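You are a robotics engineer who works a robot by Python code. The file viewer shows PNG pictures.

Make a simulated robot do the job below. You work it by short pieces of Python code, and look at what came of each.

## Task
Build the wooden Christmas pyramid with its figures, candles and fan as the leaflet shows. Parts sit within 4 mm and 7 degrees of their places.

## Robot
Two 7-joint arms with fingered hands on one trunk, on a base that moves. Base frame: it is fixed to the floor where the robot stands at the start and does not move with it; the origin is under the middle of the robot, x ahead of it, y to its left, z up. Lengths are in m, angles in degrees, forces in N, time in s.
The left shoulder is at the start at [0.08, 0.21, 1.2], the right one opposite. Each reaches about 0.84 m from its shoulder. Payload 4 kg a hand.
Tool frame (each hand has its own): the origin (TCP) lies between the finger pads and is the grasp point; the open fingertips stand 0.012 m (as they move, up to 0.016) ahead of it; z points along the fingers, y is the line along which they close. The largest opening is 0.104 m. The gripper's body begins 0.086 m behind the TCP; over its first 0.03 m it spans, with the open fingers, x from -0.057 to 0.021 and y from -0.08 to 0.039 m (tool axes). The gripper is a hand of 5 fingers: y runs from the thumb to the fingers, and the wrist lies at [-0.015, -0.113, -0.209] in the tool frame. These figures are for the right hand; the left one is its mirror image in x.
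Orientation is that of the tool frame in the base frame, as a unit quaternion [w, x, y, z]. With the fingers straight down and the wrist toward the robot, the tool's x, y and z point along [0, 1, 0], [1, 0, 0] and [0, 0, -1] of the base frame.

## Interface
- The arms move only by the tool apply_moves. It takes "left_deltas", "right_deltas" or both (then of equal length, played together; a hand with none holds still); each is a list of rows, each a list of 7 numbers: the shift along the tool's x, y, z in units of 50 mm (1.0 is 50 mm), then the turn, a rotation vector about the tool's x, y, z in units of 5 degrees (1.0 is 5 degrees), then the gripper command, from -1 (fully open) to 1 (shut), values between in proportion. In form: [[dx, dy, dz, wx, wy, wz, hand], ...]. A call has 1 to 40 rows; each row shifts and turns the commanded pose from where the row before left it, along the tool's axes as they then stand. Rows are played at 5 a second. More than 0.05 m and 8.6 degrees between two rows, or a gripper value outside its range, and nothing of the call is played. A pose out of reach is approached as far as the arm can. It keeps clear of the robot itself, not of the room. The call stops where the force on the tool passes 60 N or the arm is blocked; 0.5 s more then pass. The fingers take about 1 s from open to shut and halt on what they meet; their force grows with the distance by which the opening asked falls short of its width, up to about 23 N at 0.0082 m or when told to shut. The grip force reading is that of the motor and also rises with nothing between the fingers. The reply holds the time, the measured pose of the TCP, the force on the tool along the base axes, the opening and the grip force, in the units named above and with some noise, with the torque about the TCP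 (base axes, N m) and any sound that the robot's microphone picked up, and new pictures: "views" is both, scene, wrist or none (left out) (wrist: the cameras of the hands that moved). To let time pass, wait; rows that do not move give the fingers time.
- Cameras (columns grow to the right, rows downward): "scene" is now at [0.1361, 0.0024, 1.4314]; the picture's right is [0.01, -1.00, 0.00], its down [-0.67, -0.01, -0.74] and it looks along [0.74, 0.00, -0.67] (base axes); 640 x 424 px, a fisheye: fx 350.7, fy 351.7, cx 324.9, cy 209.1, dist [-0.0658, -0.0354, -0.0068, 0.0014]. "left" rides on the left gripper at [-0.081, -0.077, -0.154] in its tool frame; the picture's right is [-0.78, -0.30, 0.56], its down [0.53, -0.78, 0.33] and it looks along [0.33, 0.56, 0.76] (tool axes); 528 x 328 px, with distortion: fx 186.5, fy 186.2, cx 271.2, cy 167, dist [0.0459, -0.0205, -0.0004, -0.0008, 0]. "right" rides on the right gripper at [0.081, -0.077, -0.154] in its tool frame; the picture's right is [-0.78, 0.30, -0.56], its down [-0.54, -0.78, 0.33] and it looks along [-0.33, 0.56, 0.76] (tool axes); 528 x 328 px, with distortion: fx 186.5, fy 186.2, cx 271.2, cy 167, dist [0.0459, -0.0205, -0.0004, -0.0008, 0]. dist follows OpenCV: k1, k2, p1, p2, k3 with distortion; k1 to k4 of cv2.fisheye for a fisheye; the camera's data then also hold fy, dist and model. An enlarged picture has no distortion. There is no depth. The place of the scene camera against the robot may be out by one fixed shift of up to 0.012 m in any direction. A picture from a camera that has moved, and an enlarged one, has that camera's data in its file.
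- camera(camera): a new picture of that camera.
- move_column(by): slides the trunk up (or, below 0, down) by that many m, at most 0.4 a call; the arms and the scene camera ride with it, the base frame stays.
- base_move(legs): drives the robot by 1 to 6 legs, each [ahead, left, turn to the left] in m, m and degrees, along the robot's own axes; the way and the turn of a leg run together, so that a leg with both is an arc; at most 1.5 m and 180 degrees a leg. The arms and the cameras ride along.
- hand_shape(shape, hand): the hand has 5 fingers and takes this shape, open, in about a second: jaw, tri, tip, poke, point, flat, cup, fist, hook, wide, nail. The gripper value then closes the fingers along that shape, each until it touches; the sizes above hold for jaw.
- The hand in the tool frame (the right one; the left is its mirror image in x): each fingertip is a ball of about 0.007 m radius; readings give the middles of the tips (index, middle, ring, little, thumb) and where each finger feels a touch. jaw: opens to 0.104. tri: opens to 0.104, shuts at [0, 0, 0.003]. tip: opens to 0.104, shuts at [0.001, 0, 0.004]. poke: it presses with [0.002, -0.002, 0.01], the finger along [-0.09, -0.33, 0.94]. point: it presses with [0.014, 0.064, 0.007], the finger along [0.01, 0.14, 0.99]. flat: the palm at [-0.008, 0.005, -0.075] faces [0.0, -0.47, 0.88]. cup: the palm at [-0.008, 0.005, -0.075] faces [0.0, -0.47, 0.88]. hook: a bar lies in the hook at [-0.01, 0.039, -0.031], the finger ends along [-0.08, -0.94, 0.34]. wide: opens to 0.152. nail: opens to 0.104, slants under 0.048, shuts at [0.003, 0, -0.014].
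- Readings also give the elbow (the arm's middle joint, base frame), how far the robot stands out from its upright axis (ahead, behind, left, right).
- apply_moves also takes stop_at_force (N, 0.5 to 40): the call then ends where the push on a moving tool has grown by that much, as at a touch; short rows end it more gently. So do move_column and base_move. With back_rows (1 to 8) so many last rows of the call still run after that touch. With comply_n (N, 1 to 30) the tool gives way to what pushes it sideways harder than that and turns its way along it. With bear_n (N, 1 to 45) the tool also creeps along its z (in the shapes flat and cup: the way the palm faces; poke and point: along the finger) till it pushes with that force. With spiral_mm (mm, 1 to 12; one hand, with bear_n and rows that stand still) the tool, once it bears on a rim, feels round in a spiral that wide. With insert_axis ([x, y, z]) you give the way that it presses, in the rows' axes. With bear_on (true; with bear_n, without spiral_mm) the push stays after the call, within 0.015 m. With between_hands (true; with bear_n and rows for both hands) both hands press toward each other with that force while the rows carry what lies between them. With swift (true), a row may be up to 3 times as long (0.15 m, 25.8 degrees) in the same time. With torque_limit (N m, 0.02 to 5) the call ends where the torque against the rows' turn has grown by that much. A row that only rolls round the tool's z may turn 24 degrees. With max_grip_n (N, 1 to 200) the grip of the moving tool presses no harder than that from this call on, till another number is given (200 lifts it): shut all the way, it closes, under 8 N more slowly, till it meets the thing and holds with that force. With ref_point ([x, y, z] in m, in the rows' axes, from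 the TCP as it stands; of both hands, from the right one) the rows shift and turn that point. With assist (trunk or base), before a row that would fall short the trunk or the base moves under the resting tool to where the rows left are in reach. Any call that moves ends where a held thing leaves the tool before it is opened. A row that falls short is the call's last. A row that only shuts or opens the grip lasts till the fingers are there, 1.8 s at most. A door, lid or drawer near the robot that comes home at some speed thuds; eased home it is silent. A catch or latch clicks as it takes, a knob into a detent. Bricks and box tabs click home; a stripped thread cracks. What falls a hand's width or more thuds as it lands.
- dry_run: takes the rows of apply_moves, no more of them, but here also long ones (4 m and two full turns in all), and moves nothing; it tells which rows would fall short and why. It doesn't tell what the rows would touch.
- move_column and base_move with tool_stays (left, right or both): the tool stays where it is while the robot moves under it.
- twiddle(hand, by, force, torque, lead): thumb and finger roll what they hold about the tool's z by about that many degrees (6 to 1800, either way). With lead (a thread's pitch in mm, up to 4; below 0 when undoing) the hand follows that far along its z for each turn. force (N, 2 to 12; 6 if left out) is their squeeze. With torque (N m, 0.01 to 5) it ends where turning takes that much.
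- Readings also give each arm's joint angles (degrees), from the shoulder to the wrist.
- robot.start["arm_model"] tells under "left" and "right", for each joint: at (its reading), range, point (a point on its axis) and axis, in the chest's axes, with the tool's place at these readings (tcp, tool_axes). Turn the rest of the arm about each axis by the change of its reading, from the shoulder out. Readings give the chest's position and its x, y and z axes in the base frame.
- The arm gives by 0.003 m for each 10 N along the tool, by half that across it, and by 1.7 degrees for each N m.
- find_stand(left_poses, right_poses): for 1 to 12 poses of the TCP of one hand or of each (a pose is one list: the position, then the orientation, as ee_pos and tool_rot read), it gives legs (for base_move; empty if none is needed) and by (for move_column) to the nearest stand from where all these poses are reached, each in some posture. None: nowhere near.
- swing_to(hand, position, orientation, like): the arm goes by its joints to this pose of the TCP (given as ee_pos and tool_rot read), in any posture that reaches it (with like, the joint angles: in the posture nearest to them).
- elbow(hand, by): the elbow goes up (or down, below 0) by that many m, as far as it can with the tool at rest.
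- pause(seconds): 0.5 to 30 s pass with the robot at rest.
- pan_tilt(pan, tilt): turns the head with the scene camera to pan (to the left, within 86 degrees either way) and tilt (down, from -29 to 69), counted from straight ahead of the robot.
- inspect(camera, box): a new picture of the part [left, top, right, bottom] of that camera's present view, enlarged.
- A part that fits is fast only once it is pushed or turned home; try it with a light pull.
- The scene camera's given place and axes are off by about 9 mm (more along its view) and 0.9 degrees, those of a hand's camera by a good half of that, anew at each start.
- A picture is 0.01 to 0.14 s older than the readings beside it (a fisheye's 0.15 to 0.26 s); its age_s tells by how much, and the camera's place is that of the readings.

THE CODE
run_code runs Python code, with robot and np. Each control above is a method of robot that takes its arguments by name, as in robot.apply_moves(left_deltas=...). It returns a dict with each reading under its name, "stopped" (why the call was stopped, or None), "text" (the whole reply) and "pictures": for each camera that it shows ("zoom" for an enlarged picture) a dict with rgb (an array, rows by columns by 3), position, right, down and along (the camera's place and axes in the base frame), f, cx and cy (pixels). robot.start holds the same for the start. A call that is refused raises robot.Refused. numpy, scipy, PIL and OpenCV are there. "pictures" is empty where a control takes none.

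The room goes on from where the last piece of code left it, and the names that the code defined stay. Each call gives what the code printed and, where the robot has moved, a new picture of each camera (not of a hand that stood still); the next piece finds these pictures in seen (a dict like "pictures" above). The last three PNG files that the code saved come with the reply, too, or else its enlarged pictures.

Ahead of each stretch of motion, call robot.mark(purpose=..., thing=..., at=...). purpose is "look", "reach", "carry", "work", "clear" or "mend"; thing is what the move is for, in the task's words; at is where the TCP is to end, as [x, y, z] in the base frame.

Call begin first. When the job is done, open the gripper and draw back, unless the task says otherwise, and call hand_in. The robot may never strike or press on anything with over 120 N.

Request:
begin()

```text
The code runs in /workdir/runs/start0.
t: 0.0
left_ee_pos: [0.5374, 0.2669, 1.2155]
left_tool_rot: [0.0, 0.707, 0.708, -0.001]
left_force: [0.6, 0.1, -0.2]
left_ft_torque: [-0.01, -0.02, 0.0]
left_gripper_width: 0.1039
left_gripper_force: 0.1
left_shape: jaw
left_fingertips: [[-0.006, 0.0587, 0.0029], [0.0109, 0.0587, 0.004], [0.0279, 0.0599, 0.0], [0.0425, 0.0573, -0.0187], [-0.0009, -0.0585, 0.0023]]
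left_joint angles: [36.4, 87.4, -31.2, 85.1, 51.7, -115.5, 22.3]
left_elbow: [0.3136, 0.3964, 1.1683]
right_ee_pos: [0.4801, -0.1159, 1.192]
right_tool_rot: [-0.001, 0.707, 0.707, 0.0]
right_force: [0.0, 0.1, -0.6]
right_ft_torque: [0.01, 0.0, 0.0]
right_gripper_width: 0.1038
right_gripper_force: 0.1
right_shape: jaw
right_fingertips: [[0.0062, 0.0584, 0.0027], [-0.0108, 0.0591, 0.0041], [-0.028, 0.0595, 0.0005], [-0.0432, 0.0573, -0.0192], [-0.0005, -0.0591, 0.0019]]
right_joint angles: [-48.3, 85.3, 35.8, 99.8, -63.8, -115.4, -30.7]
right_elbow: [0.2696, 0.0169, 1.1591]
trunk travel left (down, up): [-0.575, 0.265]
robot x, y, heading: [-0.0015, 0.0008, 0.1]
stands out: [0.614, 0.27, 0.471, 0.3]
chest position: [0.0035, 0.0013, 1.1993]
chest axes: [[1.0, 0.0, -0.0029], [0.0, 1.0, -0.0012], [0.0029, 0.0012, 1.0]]
head pan, tilt: [0.4, 41.9]
at 0 s; pictures: scene, right, left
```

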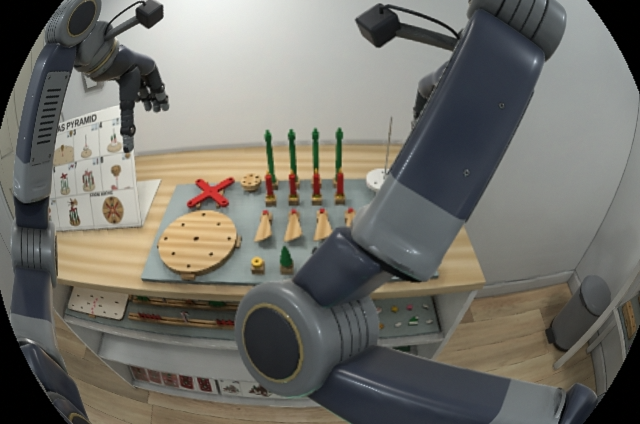

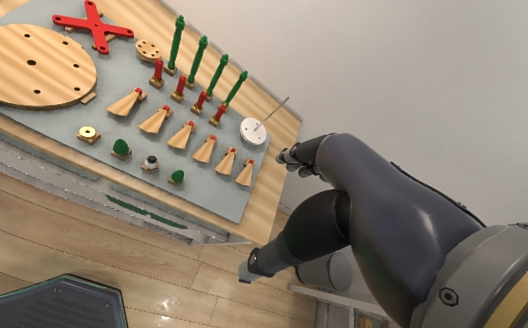

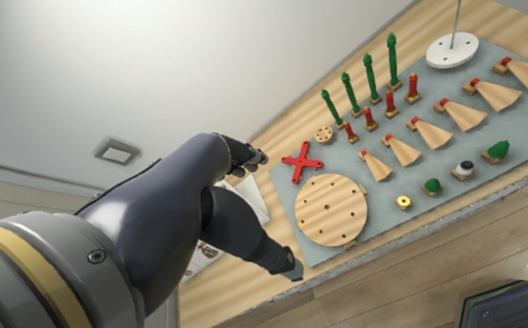

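```python
from PIL import Image
import cv2, json
print(robot.start.keys())
for k,v in robot.start['pictures'].items():
    print(k,{a:(b if a!='rgb' else b.shape) for a,b in v.items()})
print(robot.start['arm_model'])
r=robot.inspect(camera='scene',box=[40,95,170,240])
z=r['pictures']['zoom'];print({a:(b if a!='rgb' else b.shape) for a,b in z.items()})
r=robot.inspect(camera='scene',box=[140,160,300,290])
r=robot.inspect(camera='scene',box=[240,110,420,290])
```

```text
dict_keys(['stopped', 'text', 't', 'left_ee_pos', 'left_tool_rot', 'left_force', 'left_ft_torque', 'left_gripper_width', 'left_gripper_force', 'left_shape', 'left_fingertips', 'left_joint angles', 'left_elbow', 'right_ee_pos', 'right_tool_rot', 'right_force', 'right_ft_torque', 'right_gripper_width', 'right_gripper_force', 'right_shape', 'right_fingertips', 'right_joint angles', 'right_elbow', 'trunk travel left (down, up)', 'robot x, y, heading', 'stands out', 'chest position', 'chest axes', 'head pan, tilt', 'pictures', 'arm_model'])
scene {'position': array([0.1361, 0.0024, 1.4314]), 'right': array([ 0.0069, -1.    ,  0.0012]), 'down': array([-0.6706, -0.0055, -0.7418]), 'along': array([ 0.7418,  0.0043, -0.6706]), 'f': 350.7, 'cx': 324.9, 'cy': 209.1, 'fy': 351.7, 'dist': array([-0.0658, -0.0354, -0.0068,  0.0014]), 'model': 'fisheye', 'age_s': 0.186, 'rgb': (424, 640, 3)}
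right {'position': array([ 0.4029, -0.035 ,  1.3451]), 'right': array([ 0.2974, -0.7749,  0.5577]), 'down': array([-0.7765, -0.5362, -0.3311]), 'along': array([ 0.5556, -0.3345, -0.7611]), 'f': 186.5, 'cx': 271.2, 'cy': 167.0, 'fy': 186.2, 'dist': array([ 0.0459, -0.0205, -0.0004, -0.0008,  0.    ]), 'model': 'radial', 'age_s': 0.019, 'rgb': (328, 528, 3)}
left {'position': array([0.4606, 0.1861, 1.3695]), 'right': array([-0.2973, -0.7768, -0.5552]), 'down': array([-0.7776,  0.5344, -0.3313]), 'along': array([ 0.5541,  0.3332, -0.7629]), 'f': 186.5, 'cx': 271.2, 'cy': 167.0, 'fy': 186.2, 'dist': array([ 0.0459, -0.0205, -0.0004, -0.0008,  0.    ]), 'model': 'radial', 'age_s': 0.034, 'rgb': (328, 528, 3)}
{'left': {'at': [36.44, 87.41, -31.24, 85.07, 51.72, -115.48, 22.27], 'range': [[-107.0, 107.0], [-66.0, 124.0], [-147.0, 147.0], [2.0, 147.0], [-164.0, 164.0], [-115.0, 115.0], [-172.0, 172.0]], 'point': [[0.0764, 0.2085, 0.0706], [0.0766, 0.2086, 0.0006], [0.1489, 0.262, -0.0032], [0.311, 0.3945, -0.0292], [0.3344, 0.3491, 0.0545], [0.4169, 0.2792, 0.2275], [0.4593, 0.2792, 0.1718]], 'axis': [[-0.0029, -0.0012, 1.0], [0.594, -0.8045, 0.0007], [-0.8038, -0.5934, 0.0422], [0.4905, -0.7011, -0.5176], [-0.4046, 0.3428, -0.8478], [-0.302, -0.9252, -0.23], [-0.6052, -0.0004, 0.7961]], 'slides': [False, False, False, False, False, False, False], 'tcp': [0.5313, 0.2643, 0.0187], 'tool_axes': [[0.0002, 1.0, 0.0007], [1.0, -0.0002, 0.0043], [0.0043, 0.0007, -1.0]]}, 'right': {'at': [-48.3, 85.29, 35.76, 99.83, -63.84, -115.43, -30.68], 'range': [[-107.0, 107.0], [-66.0, 124.0], [-147.0, 147.0], [2.0, 147.0], [-164.0, 164.0], [-115.0, 115.0], [-172.0, 172.0]], 'point': [[0.0764, -0.2115, 0.0701], [0.0766, -0.2114, 0.0001], [0.1363, -0.1444, -0.0071], [0.266, 0.0186, -0.0399], [0.2856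, -0.0392, 0.0367], [0.3587, -0.1335, 0.2023], [0.4011, -0.1334, 0.1466]], 'axis': [[0.0029, 0.0012, -1.0], [0.7466, -0.6652, 0.0013], [0.6632, 0.7442, -0.0794], [0.5756, -0.575, -0.5814], [0.3581, -0.462, 0.8114], [-0.406, -0.8596, -0.3103], [0.6055, 0.0012, -0.7958]], 'slides': [False, False, False, False, False, False, False], 'tcp': [0.4731, -0.1181, -0.0064], 'tool_axes': [[-0.0001, 1.0, 0.0015], [1.0, 0.0, 0.0046], [0.0046, 0.0015, -1.0]]}}
{'position': array([0.1361, 0.0024, 1.4314]), 'right': array([ 0.0069, -1.    ,  0.0012]), 'down': array([-0.6706, -0.0055, -0.7418]), 'along': array([ 0.7418,  0.0043, -0.6706]), 'f': 735.0, 'cx': 994.5, 'cy': 470.2, 'age_s': 0.186, 'rgb': (640, 640, 3)}
at 0 s; pictures: 002_zoom.png, 003_zoom.png, 004_zoom.png
```

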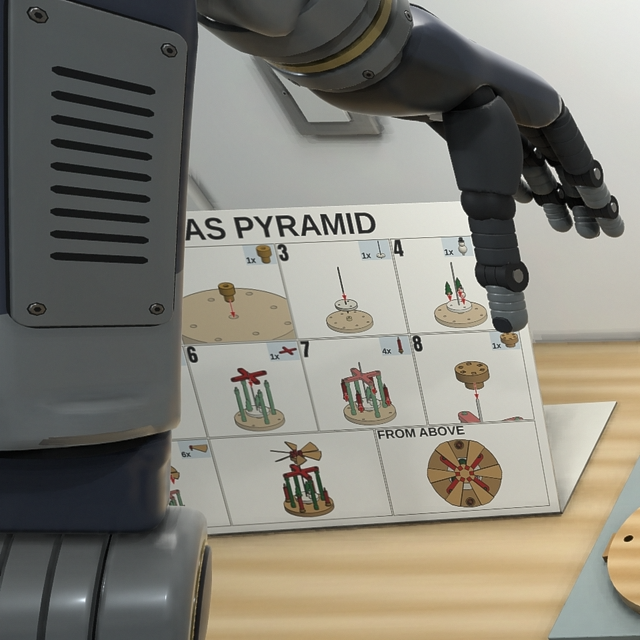

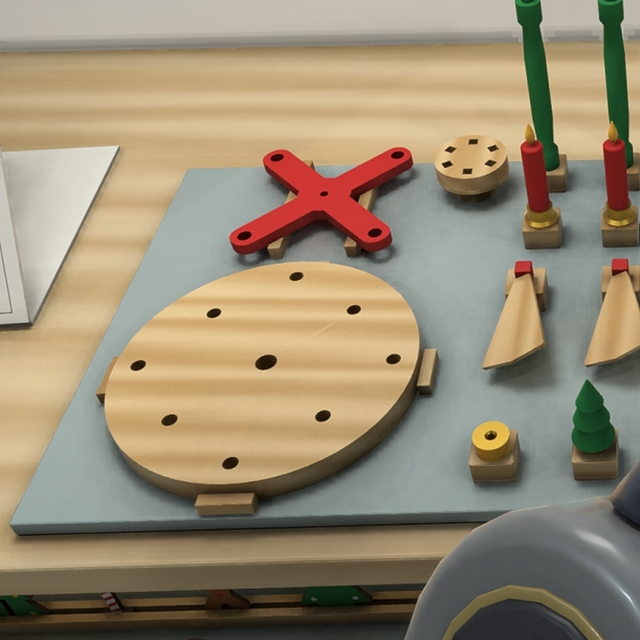

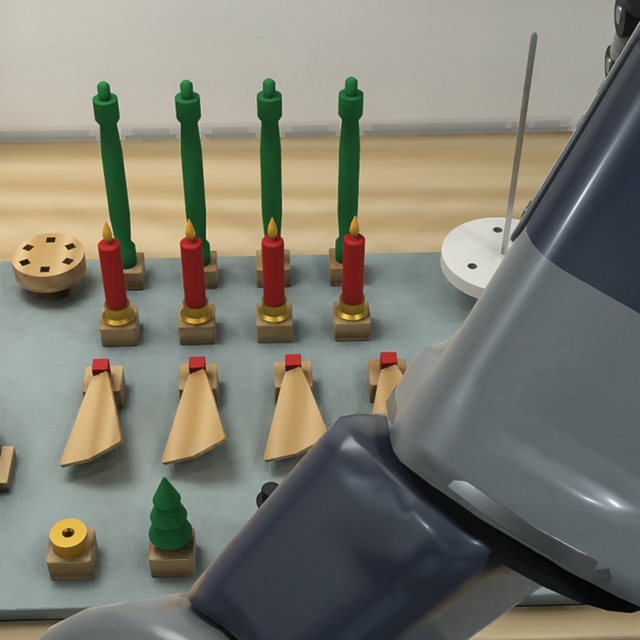

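```python
r=robot.inspect(camera='right',box=[0,0,300,230])
r=robot.inspect(camera='left',box=[260,0,528,260])
r=robot.inspect(camera='scene',box=[55,150,135,230])
```

```text
at 0 s; pictures: 005_zoom.png, 006_zoom.png, 007_zoom.png
```

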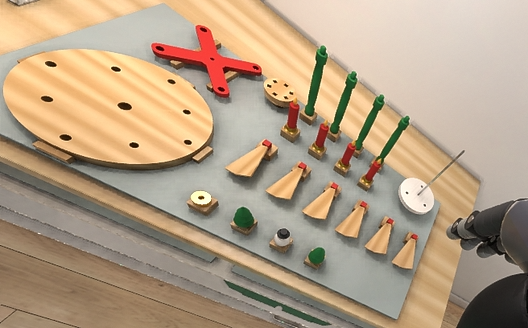

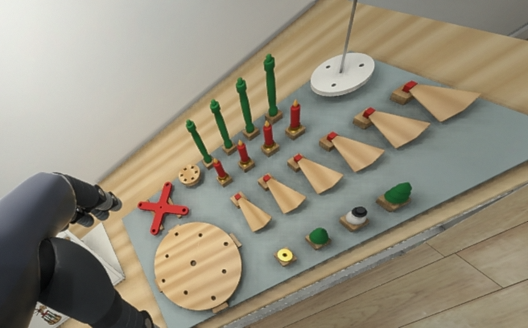

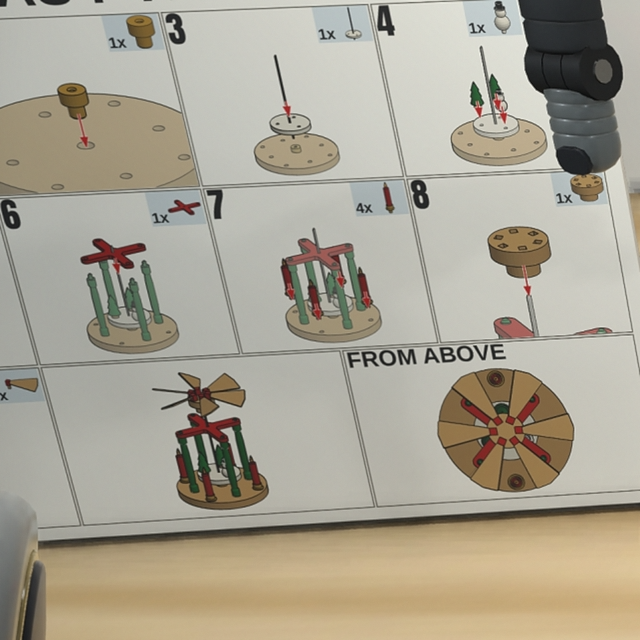

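```python
import os, pickle
from scipy.spatial.transform import Rotation as Rot
from scipy.optimize import least_squares
np.set_printoptions(precision=4,suppress=True,linewidth=160)
def ray(p,u,v):
    if 'dist' in p and p.get('model')=='fisheye':
        K=np.array([[p['f'],0,p['cx']],[0,p['fy'],p['cy']],[0,0,1]])
        x,y=cv2.fisheye.undistortPoints(np.array([[[u,v]]],float),K,np.array(p['dist']))[0,0]
    elif 'dist' in p:
        K=np.array([[p['f'],0,p['cx']],[0,p['fy'],p['cy']],[0,0,1]])
        x,y=cv2.undistortPoints(np.array([[[u,v]]],float),K,np.array(p['dist']))[0,0]
    else:
        x=(u-p['cx'])/p['f'];y=(v-p['cy'])/p['f']
    d=p['right']*x+p['down']*y+p['along']
    return np.array(p['position']),d/np.linalg.norm(d)
def tri(obs):
    A=np.zeros((3,3));b=np.zeros(3);R=[]
    for p,u,v in obs:
        o,d=ray(p,u,v);M=np.eye(3)-np.outer(d,d);A+=M;b+=M@o;R.append((o,M))
    X=np.linalg.solve(A,b)
    return X,[round(float(np.linalg.norm(M@(X-o)))*1000,1) for o,M in R]
def onz(p,u,v,z):
    o,d=ray(p,u,v);return o+d*(z-o[2])/d[2]
def zoom(c,box):
    return robot.inspect(camera=c,box=[int(b) for b in box])['pictures']['zoom']
s3=zoom('scene',[140,160,300,290]); r5=zoom('right',[0,0,300,230]); l6=zoom('left',[260,0,528,260])
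print('base hole',tri([(s3,265,362),(r5,124,105),(l6,198,267)]))
print('bearing',tri([(s3,489,436),(r5,201,198),(l6,284,254)]))
print('cross',tri([(s3,324,193),(r5,212,59),(l6,163,208)]))
print(os.getcwd(),os.listdir('.'))
```

```text
base hole (array([0.5895, 0.2693, 0.936 ]), [3.3, 8.4, 11.4])
bearing (array([0.5426, 0.138 , 0.9259]), [6.4, 1.0, 7.3])
cross (array([0.7421, 0.2773, 0.9332]), [5.8, 5.8, 11.6])
/workdir/runs/start0 ['now.json', '.link', '.new', '.mark', '.shown', 'printed.txt', 'pics']
at 0 s; pictures: 008_zoom.png, 009_zoom.png, 010_zoom.png
```

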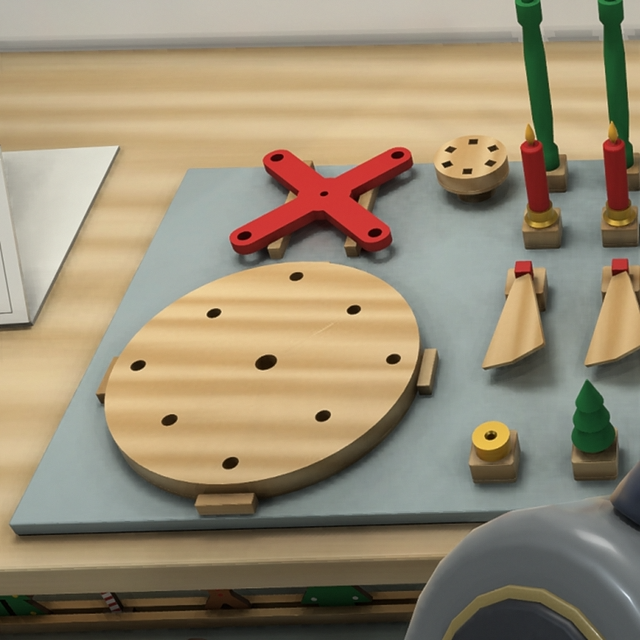

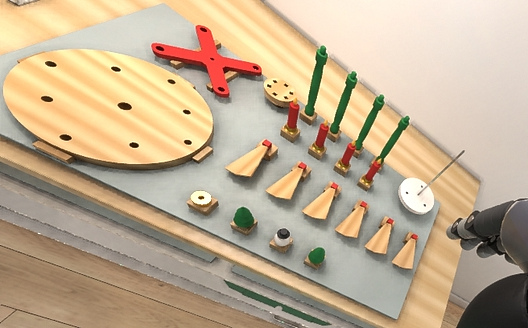

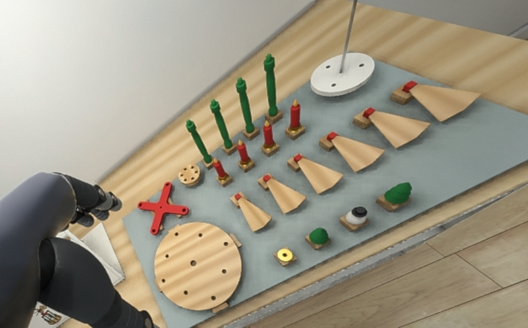

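```python
AM=robot.start['arm_model']
def q2R(q): return Rot.from_quat([q[1],q[2],q[3],q[0]]).as_matrix()
def R2q(R):
    q=Rot.from_matrix(R).as_quat(); return [float(q[3]),float(q[0]),float(q[1]),float(q[2])]
def rodr(a,t):
    K=np.array([[0,-a[2],a[1]],[a[2],0,-a[0]],[-a[1],a[0],0]]);return np.eye(3)+np.sin(t)*K+(1-np.cos(t))*K@K
_AM={h:dict(at=np.array(AM[h]['at']),P=np.array(AM[h]['point']),A=np.array(AM[h]['axis'])/np.linalg.norm(AM[h]['axis'],axis=1)[:,None],tcp=np.array(AM[h]['tcp']),R=np.array(AM[h]['tool_axes']).T,rng=np.array(AM[h]['range'])) for h in AM}
def fk(h,q,chest=np.array([0.0035,0.0013,1.1993]),full=False):
    m=_AM[h];R=np.eye(3);t=np.zeros(3);pts=[];ax=[]
    for i in range(7):
        pts.append(R@m['P'][i]+t+chest);ax.append(R@m['A'][i])
        Ri=rodr(m['A'][i],np.radians(q[i]-m['at'][i]));ti=m['P'][i]-Ri@m['P'][i]
        t=R@ti+t;R=R@Ri
    p=R@m['tcp']+t+chest
    if full: return p,R@m['R'],np.array(pts),np.array(ax)
    return p,R@m['R']
def ik(h,p,R,q0,chest=np.array([0.0035,0.0013,1.1993]),w=0.0005,margin=2):
    m=_AM[h];lo=m['rng'][:,0]+margin;hi=m['rng'][:,1]-margin
    q=np.clip(np.array(q0,float),lo,hi)
    for it in range(150):
        pp,RR,P,A=fk(h,q,chest,True)
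        e=np.r_[p-pp,0.2*Rot.from_matrix(R@RR.T).as_rotvec()]
        if np.linalg.norm(e)<1e-4:break
        J=np.vstack([np.cross(A,pp-P).T,0.2*A.T])
        free=np.ones(7,bool)
        for k in range(3):
            Jf=J*free
            dq=Jf.T@np.linalg.solve(Jf@Jf.T+1e-4*np.eye(6),e)
            bad=((q<=lo+1e-6)&(dq<0))|((q>=hi-1e-6)&(dq>0))
            if not (bad&free).any():break
            free&=~bad
        dq=np.degrees(dq);s=min(1,12/np.abs(dq).max()) if np.abs(dq).max()>0 else 1
        q=np.clip(q+dq*s,lo,hi)
    return q,np.linalg.norm(e),P[3]
# grasp frame: yaw (deg, ccw from wrist-toward-robot), lean (deg, body leans to little finger side), pitch (deg, fingers point forward)
R0=np.array([[0,1,0],[1,0,0],[0,0,-1.]]).T
def GR(h,yaw,lean=0,pitch=0):
    s=1 if h=='right' else -1
    return Rot.from_euler('z',yaw,degrees=True).as_matrix()@R0@Rot.from_euler('y',s*lean,degrees=True).as_matrix()@Rot.from_euler('x',-pitch,degrees=True).as_matrix()
print(GR('right',0,30)[:,2],GR('left',0,30)[:,2],GR('left',0,0,30)[:,2])
for h in ['left','right']:
    print(fk(h,robot.start[h+'_joint angles']))
a=zoom('scene',[250,195,320,250]); b=zoom('scene',[235,165,275,205]); c=zoom('left',[430,30,528,130])
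```

```text
[ 0.     0.5   -0.866] [ 0.    -0.5   -0.866] [ 0.5    0.    -0.866]
(array([0.5347, 0.2653, 1.2181]), array([[ 0.0003,  1.    ,  0.0047],
       [ 1.    , -0.0003,  0.0002],
       [ 0.0002,  0.0047, -1.    ]]))
(array([ 0.4768, -0.1167,  1.1929]), array([[-0.001 ,  1.    ,  0.0047],
       [ 1.    ,  0.0009,  0.0016],
       [ 0.0016,  0.0047, -1.    ]]))
at 0 s; pictures: 011_zoom.png, 012_zoom.png, 013_zoom.png
```

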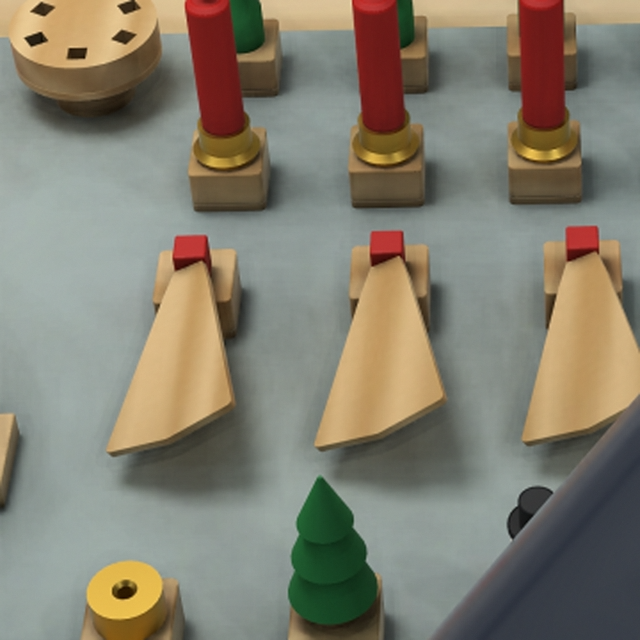

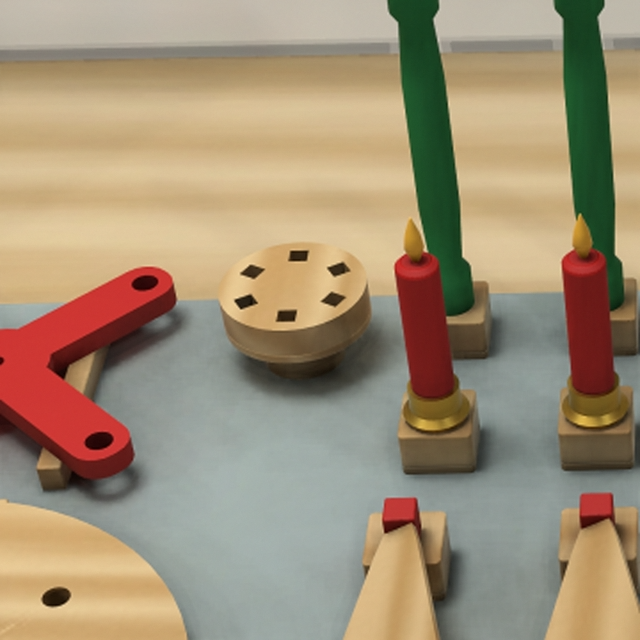

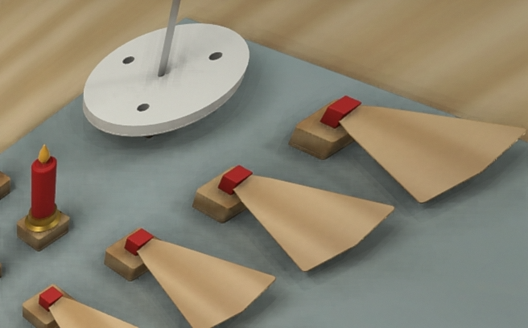

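```python
def proj(p,X):
    X=np.atleast_2d(X);d=X-p['position'];c=np.c_[d@p['right'],d@p['down'],d@p['along']]
    if 'dist' in p:
        K=np.array([[p['f'],0,p['cx']],[0,p['fy'],p['cy']],[0,0,1]])
        if p['model']=='fisheye': uv=cv2.fisheye.projectPoints(c[None].astype(float),np.zeros(3),np.zeros(3),K,np.array(p['dist']))[0][0]
        else: uv=cv2.projectPoints(c.astype(float),np.zeros(3),np.zeros(3),K,np.array(p['dist']))[0][:,0]
    else: uv=np.c_[p['cx']+p['f']*c[:,0]/c[:,2],p['cy']+p['f']*c[:,1]/c[:,2]]
    return uv
def save(img,name):
    Image.fromarray(np.ascontiguousarray(img).astype(np.uint8)).save(name)
def zat(c,X,half,cam=None):
    if cam is None: cam=robot.camera(camera=c)['pictures'][c]
    u,v=proj(cam,np.array(X,float))[0]
    H,W=cam['rgb'].shape[:2]
    hx=half;hy=half if c=='scene' else half*H/W
    u=np.clip(u,hx,W-hx);v=np.clip(v,hy,H-hy)
    z=zoom(c,[round(u-hx),round(v-hy),round(u+hx),round(v+hy)]);z['cam']=c
    return z
S0=robot.start['pictures']
zs=zat('scene',[0.59,0.27,0.936],45,S0['scene']);zr=zat('right',[0.59,0.27,0.936],75,S0['right']);zl=zat('left',[0.59,0.27,0.936],65,S0['left'])
print(zs['f'],zr['f'],zl['f'])
print(robot.camera(camera='left').keys())
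```

```text
1981.3 592.2 760.0
dict_keys(['stopped', 'text', 'taken', 'pictures'])
at 0 s; pictures: 014_zoom.png, 015_zoom.png, 016_zoom.png
```

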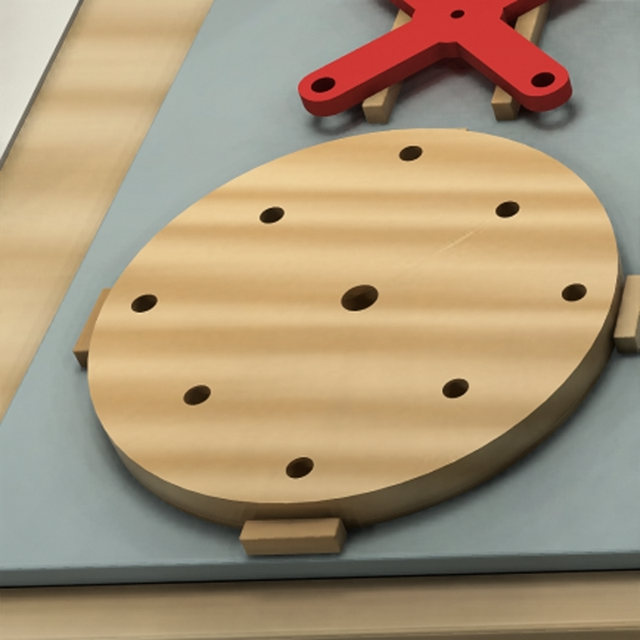

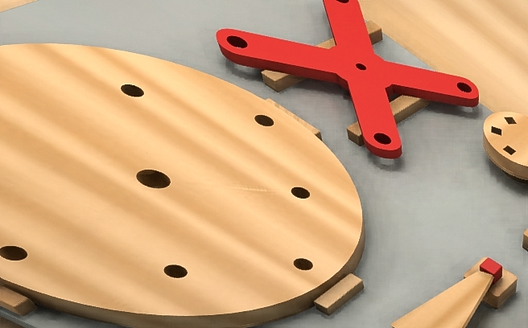

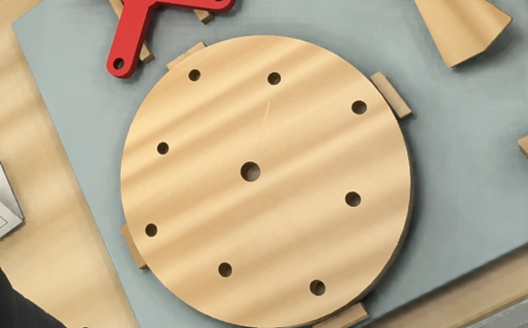

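```python
from scipy import ndimage as ndi
def blob(z,u,v,r=22,frac=0.55,ch=0,dbg=False):
    img=z['rgb'][:,:,ch].astype(float);H,W=img.shape
    u0,v0=int(round(u)),int(round(v))
    a,b,c,d=max(0,v0-r),min(H,v0+r+1),max(0,u0-r),min(W,u0+r+1)
    w=ndi.gaussian_filter(img[a:b,c:d],0.6)
    bg=np.percentile(w,70);dk=np.percentile(w,1)
    m=w<dk+(bg-dk)*frac
    lab,n=ndi.label(m)
    best=None
    for i in range(1,n+1):
        mm=ndi.binary_fill_holes(lab==i)
        if mm.sum()<8 or mm[0].any() or mm[-1].any() or mm[:,0].any() or mm[:,-1].any():continue
        ys,xs=np.nonzero(mm);dd=np.hypot(xs.mean()+c-u,ys.mean()+a-v)
        if best is None or dd<best[0]:best=(dd,mm)
    if best is None:return None
    mm=best[1]
    up=cv2.resize(w,None,fx=4,fy=4,interpolation=cv2.INTER_CUBIC)<dk+(bg-dk)*frac
    up&=cv2.resize(ndi.binary_dilation(mm,iterations=1).astype(np.uint8),None,fx=4,fy=4,interpolation=cv2.INTER_NEAREST)>0
    pts=np.c_[np.nonzero(up)[::-1]].astype(np.int32);hull=cv2.convexHull(pts);M=cv2.moments(hull)
    return (M['m10']/M['m00']+0.5)/4-0.5+c,(M['m01']/M['m00']+0.5)/4-0.5+a,2*np.sqrt(M['m00']/16/np.pi)
OBS=[]
def addobs(z,name,u,v,sig=1.0):
    OBS.append(dict(cam=z['cam'],pos=np.array(z['position']),R=np.array([z['right'],z['down'],z['along']]).T,xy=np.array([(u-z['cx'])/z['f'],(v-z['cy'])/z['f']]),f=z['f'],name=name,sig=sig))
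def addblobs(z,d,r=22,frac=0.6):
    for n,(u,v) in d.items():
        b=blob(z,u,v,r,frac)
        if b is None: print(n,'none');continue
        print(n,np.round(b,1),end='; ');addobs(z,n,b[0],b[1])
    print()
# names: B0 centre; Cb,Cr,Cf,Cl candles back,right,front,left; Pbr,Pfr,Pfl,Pbl posts
addblobs(zs,dict(B0=(359,297),Cb=(410,153),Pbr=(507,209),Cr=(573,292),Pfr=(455,388),Cf=(299,467),Pfl=(196,395),Cl=(144,303),Pbl=(271,215)),r=26)
addblobs(zs,dict(Xfl=(322,85),Xfr=(542,80),X0=(457,14)),r=14)
addblobs(zr,dict(B0=(153,179),Cb=(264,120),Pbr=(300,192),Cr=(302,264),Pfr=(176,271),Pbl=(132,90)),r=24)
addblobs(zr,dict(Xfl=(237,42),Xfr=(382,139),X0=(359,67),Xbr=(464,88)),r=13)
addblobs(zl,dict(B0=(250,171),Cb=(194,75),Pbr=(274,78),Cr=(359,107),Pfr=(353,199),Cf=(317,287),Pfl=(225,269),Cl=(151,230),Pbl=(162,148)),r=16)
zs2=zat('scene',[0.742,0.25,0.933],40,S0['scene']);zr2=zoom('right',[0,20,130,110]);zr2['cam']='right';zl2=zat('left',[0.742,0.25,0.933],50,S0['left'])
```

```text
B0 [359.2 297.6  30.6]; Cb [410.3 153.   18.8]; Pbr [507.  209.   19.6]; Cr [573.7 292.2  20.9]; Pfr [455.1 388.1  22.4]; Cf [299.3 467.3  23.9]; Pfl [196.7 394.9  22.6]; Cl [143.8 302.9  21. ]; Pbl [271.5 214.8  19.5]; 
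Xfl [322.7  84.5  18.9]; Xfr [542.6  79.4  18.8]; X0 [457.   13.7  10.8]; 
B0 [152.9 178.5  24.7]; Cb [263.8 120.1  14.4]; Pbr [300.  192.3  14.4]; Cr [302.7 263.9  15.1]; Pfr [175.1 270.9  17.5]; Pbl [131.8  90.2  16.4]; 
Xfl [236.6  41.5  14.9]; Xfr [382.  138.2  13.3]; X0 [360.5  66.4   7.8]; Xbr [463.7  87.   11.2]; 
B0 [249.7 171.1  19.7]; Cb [194.   74.7  11.8]; Pbr [273.7  78.   13.1]; Cr [358.7 107.   14.7]; Pfr [352.5 198.7  15.4]; Cf [317.  287.2  15.8]; Pfl [224.7 269.3  14.2]; Cl [150.7 229.6  12.7]; Pbl [162.4 147.8  11.9];
at 0 s; pictures: 018_zoom.png, 019_zoom.png, 020_zoom.png
```

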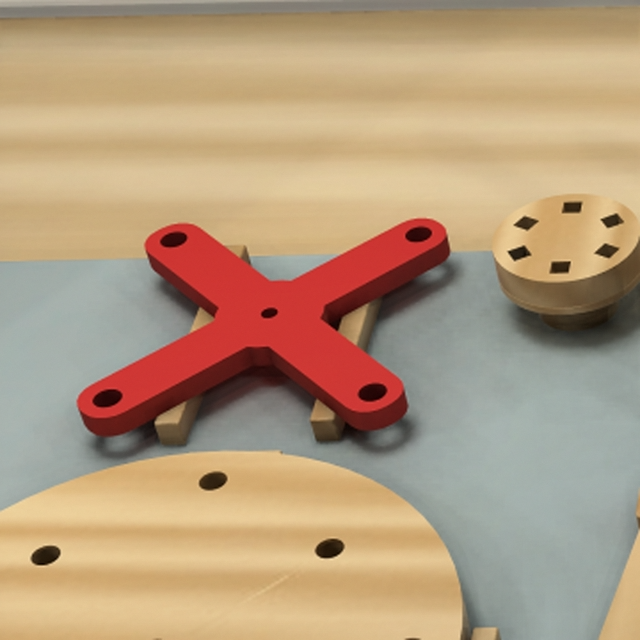

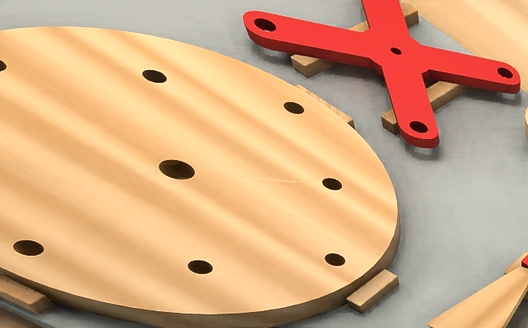

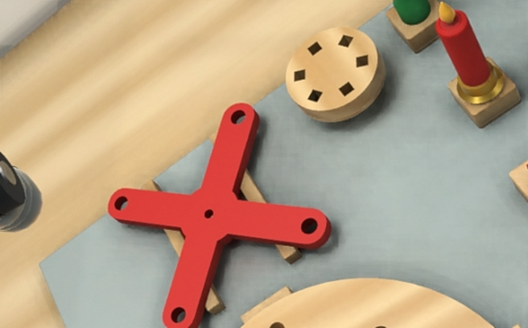

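```python
addblobs(zs2,dict(Xbl=(174,239),Xbr=(418,233),Xfl=(107,398),Xfr=(372,391),X0=(269,312),Hb=(572,207),Hbr=(612,221),Hfr=(607,250),Hf=(560,267),Hfl=(519,252),Hbl=(526,222)),r=17)
addblobs(zl2,dict(Xbl=(121,203),Xbr=(238,117),Xfl=(178,314),Xfr=(309,226),X0=(208,213),Hb=(315,48),Hbr=(346,41),Hfr=(363,62),Hf=(346,89),Hfl=(315,96),Hbl=(299,76)),r=11)
addblobs(zr2,dict(Cf=(28,248)),r=22)
zs3=zoom('scene',[255,120,355,220]);zs3['cam']='scene'
zl3=zoom('left',[300,25,450,150]);zl3['cam']='left'
zr3=zoom('right',[140,10,300,150]);zr3['cam']='right'
```

```text
Xbl [173.3 239.3  20.4]; Xbr [418.1 234.1  20.3]; Xfl [107.1 397.9  22.9]; Xfr [372.1 392.   22.8]; X0 [268.9 312.6  13.1]; Hb [571.7 207.   16. ]; Hbr [612.  220.4  16.3]; Hfr [606.8 250.4  16.7]; Hf [559.7 266.9  16.8]; Hfl [519.1 252.8  16.7]; Hbl [525.8 222.7  16.2]; 
Xbl [120.4 202.6  12.9]; Xbr [237.4 116.5  13.9]; Xfl [177.8 314.5  15.1]; Xfr [308.8 225.6  16.2]; X0 [208.4 213.4   8.7]; Hb [314.3  48.1  11.7]; Hbr [345.3  40.6  12.2]; Hfr [361.9  60.6  12.4]; Hf [346.1  88.6  12.3]; Hfl [314.7  95.3  12. ]; Hbl [299.4  74.9  11.7]; 
Cf [ 28.1 247.4  21.7];
at 0 s; pictures: 021_zoom.png, 022_zoom.png, 023_zoom.png
```

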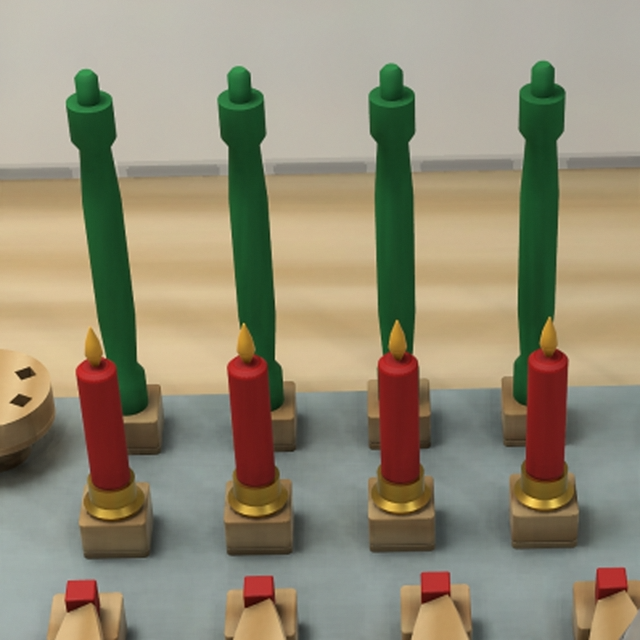

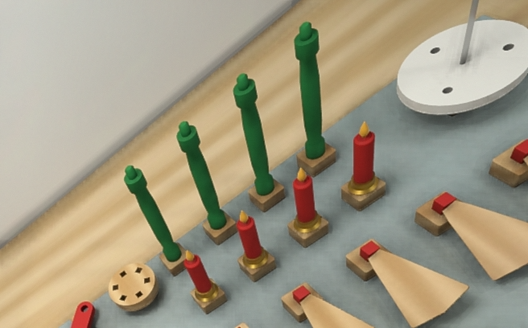

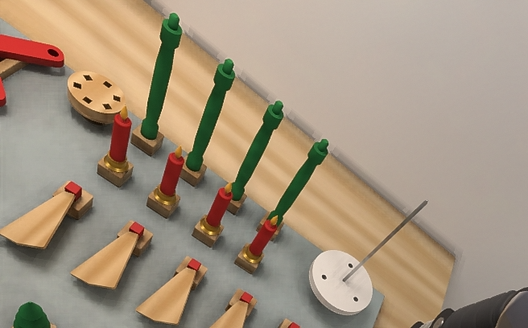

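```python
for n,(u,v) in dict(T1=(87,77),T2=(239,74),T3=(391,72),T4=(543,69),F1=(91,328),F2=(244,323),F3=(397,319),F4=(549,317)).items(): addobs(zs3,n,u,v,2.5)
for n,(u,v) in dict(T1=(129,169),T2=(183,125),T3=(242,77),T4=(305,26),F1=(186,246),F2=(242,209),F3=(301,166),F4=(365,120)).items(): addobs(zl3,n,u,v,2)
for n,(u,v) in dict(T1=(174,17),T2=(229,63),T3=(279,104),T4=(324,143),F1=(126,104),F2=(181,145),F3=(231,181),F4=(277,214)).items(): addobs(zr3,n,u,v,2)
addblobs(zl3,dict(D1=(434,50),D2=(508,47),D3=(447,90)),r=11)
addblobs(zr3,dict(D1=(354,264),D2=(353,298),D3=(324,277)),r=7)
CAMS=['scene','left','right']
CAL={c:np.zeros(6) for c in CAMS}
PT={}
def corr(cam,pos,R,cal=None):
    c=CAL[cam] if cal is None else cal
    return pos+R@c[:3],R@Rot.from_rotvec(c[3:6]).as_matrix()
def trio(obs):
    A=np.zeros((3,3));b=np.zeros(3)
    for o in obs:
        p,R=corr(o['cam'],o['pos'],o['R']);d=R@np.r_[o['xy'],1];d/=np.linalg.norm(d);M=np.eye(3)-np.outer(d,d);A+=M;b+=M@p
    return np.linalg.solve(A,b)
PLANES=[['B0','Cb','Cr','Cf','Cl','Pbr','Pfr','Pfl','Pbl'],['X0','Xbl','Xbr','Xfl','Xfr'],['Hb','Hbr','Hfr','Hf','Hfl','Hbl'],['T1','T2','T3','T4'],['F1','F2','F3','F4']]
KNOWN=[]  # (obs, world point)
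def BA(verbose=True,extra=None):
    cnt={}
    for o in OBS: cnt.setdefault(o['name'],set()).add(tuple(np.round(o['pos'],2)))
    names=[n for n in cnt if len(cnt[n])>=2]
    ob=[o for o in OBS if o['name'] in names]
    idx={n:i for i,n in enumerate(names)}
    X0=np.array([trio([o for o in ob if o['name']==n]) for n in names])
    allo=ob+[k[0] for k in KNOWN]
    pos=np.array([o['pos'] for o in allo]);Rn=np.array([o['R'] for o in allo]);xy=np.array([o['xy'] for o in allo]);w=np.array([o['f']/o['sig'] for o in allo]);ci=np.array([CAMS.index(o['cam']) for o in allo]);pi=np.array([idx[o['name']] for o in ob])
    KX=np.array([k[1] for k in KNOWN]).reshape(-1,3)
    pri=np.array([[.008]*3+[.012]*3,[.004]*3+[.007]*3,[.004]*3+[.007]*3])
    def rep(x):
        cal=x[:18].reshape(3,6);X=x[18:].reshape(-1,3)
        dR=Rot.from_rotvec(cal[:,3:]).as_matrix()
        W=np.vstack([X[pi],KX])
        c=np.einsum('nji,nj->ni',Rn,W-pos)-cal[ci,:3];c=np.einsum('nji,nj->ni',dR[ci],c)
        return (c[:,:2]/c[:,2:]-xy)*w[:,None]
    def f(x):
        cal=x[:18].reshape(3,6);X=x[18:].reshape(-1,3)
        r=[rep(x).ravel(),(cal/pri).ravel()]
        for pl in PLANES:
            ii=[idx[n] for n in pl if n in idx]
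            if len(ii)>1:r.append((X[ii,2]-X[ii,2].mean())/0.0002)
        if extra: r.append(np.array(extra({n:X[idx[n]] for n in names})))
        return np.concatenate(r)
    s=least_squares(f,np.r_[np.concatenate([CAL[c] for c in CAMS]),X0.ravel()],loss='soft_l1',f_scale=2,x_scale=1e-3)
    for i,c in enumerate(CAMS):CAL[c]=s.x[6*i:6*i+6]
    for n in names:PT[n]=s.x[18:].reshape(-1,3)[idx[n]]
    C=np.linalg.inv(s.jac.T@s.jac);sd=np.sqrt(np.diag(C))
    e=np.linalg.norm(rep(s.x),axis=1)
    if verbose:
        for i,c in enumerate(CAMS):print(c,'mm',(CAL[c][:3]*1e3).round(1),'deg',np.degrees(CAL[c][3:]).round(2),'sd',(sd[6*i:6*i+3]*1e3).round(1),np.degrees(sd[6*i+3:6*i+6]).round(2),'rms',np.sqrt(np.mean(e[ci==i]**2)).round(2))
        print('worst',[(allo[i]['name'],allo[i]['cam'],e[i].round(1)) for i in np.argsort(-e)[:5]])
    return {n:sd[18:].reshape(-1,3)[idx[n]] for n in names}
sd=BA()
for n in PT:print(n,PT[n],(sd[n]*1e3).round(1))
for n in PLANES[0][1:]:
    d=PT[n]-PT['B0'];print(n,np.hypot(*d[:2]).round(4),np.degrees(np.arctan2(d[1],d[0])).round(1))
```

```text
D1 [434.6  50.1   7.3]; D2 [507.8  46.7   8.3]; D3 [446.9  89.9   7.9]; 
D1 [350.1 265.2   4.1]; D2 [355.3 298.7   4.4]; D3 [323.6 276.6   4.5]; 
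scene mm [-1.5 13.3  9. ] deg [ 0.2 -0.6  0.1] sd [3.7 4.8 5.9] [0.24 0.28 0.24] rms 0.26
left mm [-2.7 -2.1 -3.4] deg [ 0.66  0.01 -0.04] sd [3.8 3.3 3.3] [0.36 0.31 0.27] rms 0.39
right mm [-0.6  0.8  0.9] deg [-0.12 -0.12 -0.29] sd [3.3 3.3 3.1] [0.25 0.28 0.28] rms 0.3
worst [('F1', 'left', np.float64(1.8)), ('F1', 'scene', np.float64(1.0)), ('T4', 'right', np.float64(0.7)), ('F4', 'right', np.float64(0.5)), ('T2', 'right', np.float64(0.5))]
B0 [0.6065 0.2852 0.9055] [ 6.1  6.1 10.5]
Cb [0.6812 0.2885 0.9055] [ 7.5  6.3 10.5]
Pbr [0.6511 0.2441 0.9055] [ 6.9  5.4 10.5]
Cr [0.6095 0.2102 0.9055] [ 6.   4.8 10.5]
Pfr [0.5653 0.2403 0.9055] [ 5.3  5.3 10.5]
Cf [0.5317 0.2819 0.9056] [ 4.8  6.  10.5]
Pfl [0.5617 0.3263 0.9055] [ 5.3  6.9 10.5]
Cl [0.6034 0.3603 0.9055] [ 6.1  7.6 10.5]
Pbl [0.6475 0.3301 0.9055] [ 6.9  7.  10.5]
Xfl [0.719  0.3336 0.9068] [ 8.4  7.2 10.6]
Xfr [0.7224 0.2474 0.9068] [ 8.4  5.6 10.6]
X0 [0.7636 0.2924 0.9068] [ 9.3  6.5 10.6]
Xbr [0.8081 0.2512 0.9068] [10.2  5.9 10.6]
Xbl [0.8047 0.3373 0.9068] [10.2  7.4 10.6]
Hb [0.8077 0.1948 0.919 ] [10.1  5.  10.3]
Hbr [0.7999 0.1794 0.919 ] [ 9.9  4.7 10.3]
Hfr [0.7828 0.1785 0.919 ] [ 9.6  4.7 10.3]
Hf [0.7735 0.193  0.919 ] [ 9.4  4.9 10.3]
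Hfl [0.7813 0.2083 0.919 ] [ 9.5  5.1 10.3]
Hbl [0.7984 0.2092 0.919 ] [ 9.9  5.1 10.3]
T1 [0.8006 0.1407 1.0452] [9.7 4.2 7.7]
T2 [0.8027 0.0882 1.0452] [9.7 3.8 7.7]
T3 [0.8045 0.0356 1.0452] [9.7 3.8 7.7]
T4 [ 0.8063 -0.0168  1.0452] [9.7 4.1 7.7]
F1 [0.7405 0.1382 0.9835] [8.5 4.1 8.9]
F2 [0.7423 0.0855 0.9835] [8.5 3.7 8.9]
F3 [0.7447 0.033  0.9835] [8.6 3.7 8.9]
F4 [ 0.7463 -0.0193  0.9835] [8.6 4.1 8.9]
D1 [ 0.8065 -0.1215  0.9282] [10.6  5.9 10.9]
D2 [ 0.7666 -0.1471  0.9281] [ 9.7  6.3 11. ]
D3 [ 0.7643 -0.0997  0.9287] [ 9.5  5.4 10.8]
Cb 0.0748 2.5
Cr 0.0751 -87.7
Cf 0.0749 -177.5
Cl 0.0752 92.3
Pbr 0.0607 -42.6
Pfr 0.0609 -132.5
Pfl 0.0608 137.4
Pbl 0.0609 47.6
at 0 s; pictures: none, as the robot has not moved
```

```python
def cc(p):
    q=dict(p);cam=p.get('cam')
    pos,R=corr(cam,np.array(p['position']),np.array([p['right'],p['down'],p['along']]).T)
    q['position']=pos;q['right'],q['down'],q['along']=R.T;return q
for c in CAMS:S0[c]['cam']=c
sc=cc(S0['scene'])
for n,(u,v) in dict(edge=(200,291),edge2=(470,287),leafBR=(140,227),leafBack=(160,180),matFL=(142,279),wall=(300,145)).items():print(n,onz(sc,u,v,0.875))
print('cab floor',onz(sc,200,400,0.0),onz(sc,420,375,0.0))
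rc=cc(S0['right'])
for z in [0.2,0.3,0.4]:print('robot base',z,onz(rc,68,274,z),onz(rc,120,290,z),onz(rc,5,290,z))
def best(h,p,R,ch,seeds=None):
    out=[]
    for q0 in seeds or [[36,70,-60,80,60,-60,20],[10,50,-30,60,20,-40,0],[50,80,-90,90,90,-50,0]]:
        q,e,el=ik(h,np.array(p),R,q0,ch)
        if e<1e-3:
            m=_AM[h]['rng'];out.append((np.min(np.minimum(q-m[:,0],m[:,1]-q)),q,el))
    return max(out,key=lambda t:t[0]) if out else None
tests=[('left',[.555,.145,.91],-30,0),('left',[.606,.285,.915],-30,0),('left',[.764,.292,.905],2,0),('left',[.606,.285,1.14],2,0),('left',[.79,.194,.91],-20,0),('left',[.80,.088,1.03],-25,0),('left',[.74,.138,.95],-20,30),('left',[.603,.36,.95],0,30),('left',[.532,.282,.95],60,30),('left',[.68,.288,.95],-60,30),
('right',[.78,-.123,1.08],0,0),('right',[.606,.285,1.09],30,0),('right',[.68,.288,.95],60,30),('right',[.532,.282,.95],-50,30),('right',[.56,0,.93],0,25),('right',[.80,.14,1.03],10,0),('right',[.69,-.18,.91],0,0),('right',[.69,-.18,.91],90,0),('right',[.606,.285,1.13],90,0),('right',[.606,.285,1.13],-30,0),('right',[.606,.285,1.13],150,0),('right',[.69,.13,.91],90,0),('right',[.69,.13,.91],-90,0),('left',[.69,.13,.91],-90,0),('left',[.69,.03,.91],-90,0)]
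for dx,dy,dz in [(0.12,0.18,0),(0.12,0.18,0.08)]:
    ch=np.array([0.0035+dx,dy,1.1993+dz]);print(dx,dy,dz)
    for h,p,yaw,lean in tests:
        b=best(h,p,GR(h,yaw,lean),ch)
        print(' ',h,p,yaw,lean,None if b is None else (round(b[0]),b[1].round(0),b[2].round(2)))
```

```text
edge [0.4954 0.2567 0.875 ]
edge2 [ 0.5058 -0.2763  0.875 ]
leafBR [0.6669 0.4731 0.875 ]
leafBack [0.8573 0.4891 0.875 ]
matFL [0.5109 0.4031 0.875 ]
wall [1.018  0.0932 0.875 ]
cab floor [0.4883 0.553  0.    ] [ 0.6447 -0.3894  0.    ]
robot base 0.2 [0.2513 0.1016 0.2   ] [ 0.2527 -0.0931  0.2   ] [0.1439 0.2342 0.2   ]
robot base 0.3 [0.2645 0.0896 0.3   ] [ 0.2658 -0.088   0.3   ] [0.1665 0.2106 0.3   ]
robot base 0.4 [0.2778 0.0777 0.4   ] [ 0.2789 -0.083   0.4   ] [0.1891 0.1871 0.4   ]
0.12 0.18 0
  left [0.555, 0.145, 0.91] -30 0 (40, array([ 21.,  78., -99., 107.,  43., -66.,  66.]), array([0.47, 0.51, 1.14]))
  left [0.606, 0.285, 0.915] -30 0 (40, array([  48.,   82., -101.,  107.,   56.,  -51.,   40.]), array([0.39, 0.62, 1.16]))
  left [0.764, 0.292, 0.905] 2 0 (45, array([ 24.,  66., -74.,  71.,  35., -70.,  47.]), array([0.44, 0.52, 1.07]))
  left [0.606, 0.285, 1.14] 2 0 (7, array([ 41., 117., -77., 103.,  84., -82.,  70.]), array([0.39, 0.58, 1.33]))
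  left [0.79, 0.194, 0.91] -20 0 (53, array([ 10.,  71., -72.,  55.,  49., -59.,  25.]), array([0.47, 0.46, 1.1 ]))
  left [0.8, 0.088, 1.03] -25 0 (34, array([-17.,  78., -30.,  36.,  25., -73.,   9.]), array([0.48, 0.32, 1.12]))
  left [0.74, 0.138, 0.95] -20 30 (59, array([ 16.,  64., -62.,  63.,  68., -56.,  24.]), array([0.45, 0.48, 1.06]))
  left [0.603, 0.36, 0.95] 0 30 (37, array([ 70.,  42., -71., 110.,  56., -72.,  31.]), array([0.25, 0.58, 0.97]))
  left [0.532, 0.282, 0.95] 60 30 (6, array([ -15.,   10.,  -27.,  126.,  -40., -109.,   90.]), array([0.23, 0.39, 0.9 ]))
  left [0.68, 0.288, 0.95] -60 30 (36, array([ 30.,  76., -80.,  47., 119., -79., -38.]), array([0.44, 0.55, 1.13]))
  right [0.78, -0.123, 1.08] 0 0 (37, array([ 41.,  85., -61.,  64.,  61., -78.,  17.]), array([ 0.41, -0.24,  1.16]))
  right [0.606, 0.285, 1.09] 30 0 (26, array([  2.,  88., -67.,  86.,  57., -89.,  47.]), array([ 0.5 , -0.06,  1.18]))
  right [0.68, 0.288, 0.95] 60 30 (36, array([  1.,  77., -77.,  38., 114., -66., -25.]), array([ 0.49, -0.06,  1.13]))
  right [0.532, 0.282, 0.95] -50 30 (2, array([ -14.,   78.,  -95.,   96.,   38., -113.,  163.]), array([0.49, 0.02, 1.14]))
  right [0.56, 0, 0.93] 0 25 (28, array([  79.,   72., -102.,  119.,   57.,  -46.,   56.]), array([ 0.24, -0.32,  1.11]))
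  right [0.8, 0.14, 1.03] 10 0 (41, array([ 10.,  83., -68.,  56.,  52., -73.,  32.]), array([ 0.49, -0.1 ,  1.16]))
  right [0.69, -0.18, 0.91] 0 0 (43, array([ 64.,  60., -72.,  84.,  49., -67.,  12.]), array([ 0.3 , -0.27,  1.04]))
  right [0.69, -0.18, 0.91] 90 0 (21, array([  41.,   79.,  -81.,   27.,  113.,  -94., -105.]), array([ 0.41, -0.24,  1.14]))
  right [0.606, 0.285, 1.13] 90 0 (30, array([  3.,  91., -60.,  64.,  96., -85., -28.]), array([ 0.5 , -0.06,  1.2 ]))
  right [0.606, 0.285, 1.13] -30 0 (6, array([ -17.,  110.,  -91.,   63.,   72., -109.,  103.]), array([0.48, 0.03, 1.3 ]))
  right [0.606, 0.285, 1.13] 150 0 None
  right [0.69, 0.13, 0.91] 90 0 (46, array([ 22.,  76., -83.,  55., 108., -69., -65.]), array([ 0.46, -0.16,  1.13]))
  right [0.69, 0.13, 0.91] -90 0 (2, array([ -11.,   79.,  -83.,   38.,   52., -113.,  134.]), array([0.49, 0.01, 1.14]))
  left [0.69, 0.13, 0.91] -90 0 (46, array([  8.,  77., -82.,  48., 106., -65., -58.]), array([0.49, 0.45, 1.13]))
  left [0.69, 0.03, 0.91] -90 0 (29, array([-10.,  79., -80.,  31., 106., -63., -57.]), array([0.49, 0.36, 1.14]))
0.12 0.18 0.08
  left [0.555, 0.145, 0.91] -30 0 (46, array([ 26.,  46., -91., 100.,  21., -69.,  45.]), array([0.39, 0.5 , 1.07]))
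  left [0.606, 0.285, 0.915] -30 0 (47, array([ 53.,  46., -90., 100.,  37., -62.,  16.]), array([0.31, 0.57, 1.07]))
  left [0.764, 0.292, 0.905] 2 0 (54, array([ 22.,  58., -76.,  64.,  28., -61.,  48.]), array([0.42, 0.5 , 1.12]))
  left [0.606, 0.285, 1.14] 2 0 (19, array([ 39., 105., -85., 109.,  70., -79.,  77.]), array([0.41, 0.59, 1.36]))
  left [0.79, 0.194, 0.91] -20 0 (45, array([  8.,  74., -98.,  47.,  64., -40.,  32.]), array([0.48, 0.45, 1.2 ]))
  left [0.8, 0.088, 1.03] -25 0 (34, array([ -7.,  86., -93.,  36.,  76., -51.,  24.]), array([0.5 , 0.37, 1.26]))
  left [0.74, 0.138, 0.95] -20 30 (55, array([ 15.,  57., -64.,  57.,  68., -47.,  17.]), array([0.43, 0.47, 1.11]))
  left [0.603, 0.36, 0.95] 0 30 (35, array([ 36.,  12., -21., 103.,  37., -80.,   2.]), array([0.23, 0.42, 0.98]))
  left [0.532, 0.282, 0.95] 60 30 (25, array([-11.,  -4., -28., 118., -43., -90.,  99.]), array([0.16, 0.41, 0.98]))
  left [0.68, 0.288, 0.95] -60 30 (38, array([ 27.,  69., -82.,  40., 118., -76., -47.]), array([0.44, 0.53, 1.17]))
  right [0.78, -0.123, 1.08] 0 0 (44, array([ 43.,  76., -65.,  67.,  55., -71.,  18.]), array([ 0.4 , -0.24,  1.2 ]))
  right [0.606, 0.285, 1.09] 30 0 (33, array([  4.,  77., -73.,  89.,  48., -82.,  49.]), array([ 0.49, -0.07,  1.21]))
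  right [0.68, 0.288, 0.95] 60 30 (27, array([ -3.,  70., -76.,  29., 115., -63., -35.]), array([ 0.48, -0.04,  1.17]))
  right [0.532, 0.282, 0.95] -50 30 (12, array([ -42.,   24.,  -28.,   90.,  -36., -103.,  117.]), array([0.29, 0.03, 1.  ]))
  right [0.56, 0, 0.93] 0 25 (35, array([ 37.,   1., -22., 111.,  30., -80.,  -4.]), array([ 0.19, -0.03,  0.98]))
  right [0.8, 0.14, 1.03] 10 0 (49, array([ 11.,  75., -71.,  56.,  46., -66.,  34.]), array([ 0.48, -0.1 ,  1.19]))
  right [0.69, -0.18, 0.91] 0 0 (44, array([ 41.,  32., -27.,  78.,  23., -71., -14.]), array([ 0.3 , -0.13,  1.01]))
  right [0.69, -0.18, 0.91] 90 0 (12, array([  34.,   71.,  -63.,   14.,   94.,  -92., -114.]), array([ 0.42, -0.2 ,  1.17]))
  right [0.606, 0.285, 1.13] 90 0 (37, array([  5.,  82., -65.,  69.,  91., -78., -30.]), array([ 0.49, -0.08,  1.23]))
  right [0.606, 0.285, 1.13] -30 0 (8, array([ -15.,   99.,  -90.,   69.,   63., -107.,  108.]), array([0.49, 0.03, 1.33]))
  right [0.606, 0.285, 1.13] 150 0 (6, array([ -18.,   94.,  -78.,   21.,  117., -109., -103.]), array([0.49, 0.04, 1.3 ]))
  right [0.69, 0.13, 0.91] 90 0 (46, array([ 20.,  68., -85.,  48., 106., -64., -72.]), array([ 0.46, -0.14,  1.17]))
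  right [0.69, 0.13, 0.91] -90 0 (11, array([ -15.,   70.,  -78.,   29.,   43., -104.,  133.]), array([0.48, 0.02, 1.17]))
  left [0.69, 0.13, 0.91] -90 0 (38, array([  5.,  69., -83.,  40., 106., -60., -67.]), array([0.48, 0.43, 1.17]))
  left [0.69, 0.03, 0.91] -90 0 (18, array([-16.,  72., -79.,  20., 108., -58., -68.]), array([0.48, 0.33, 1.18]))
at 0 s; pictures: none, as the robot has not moved
```

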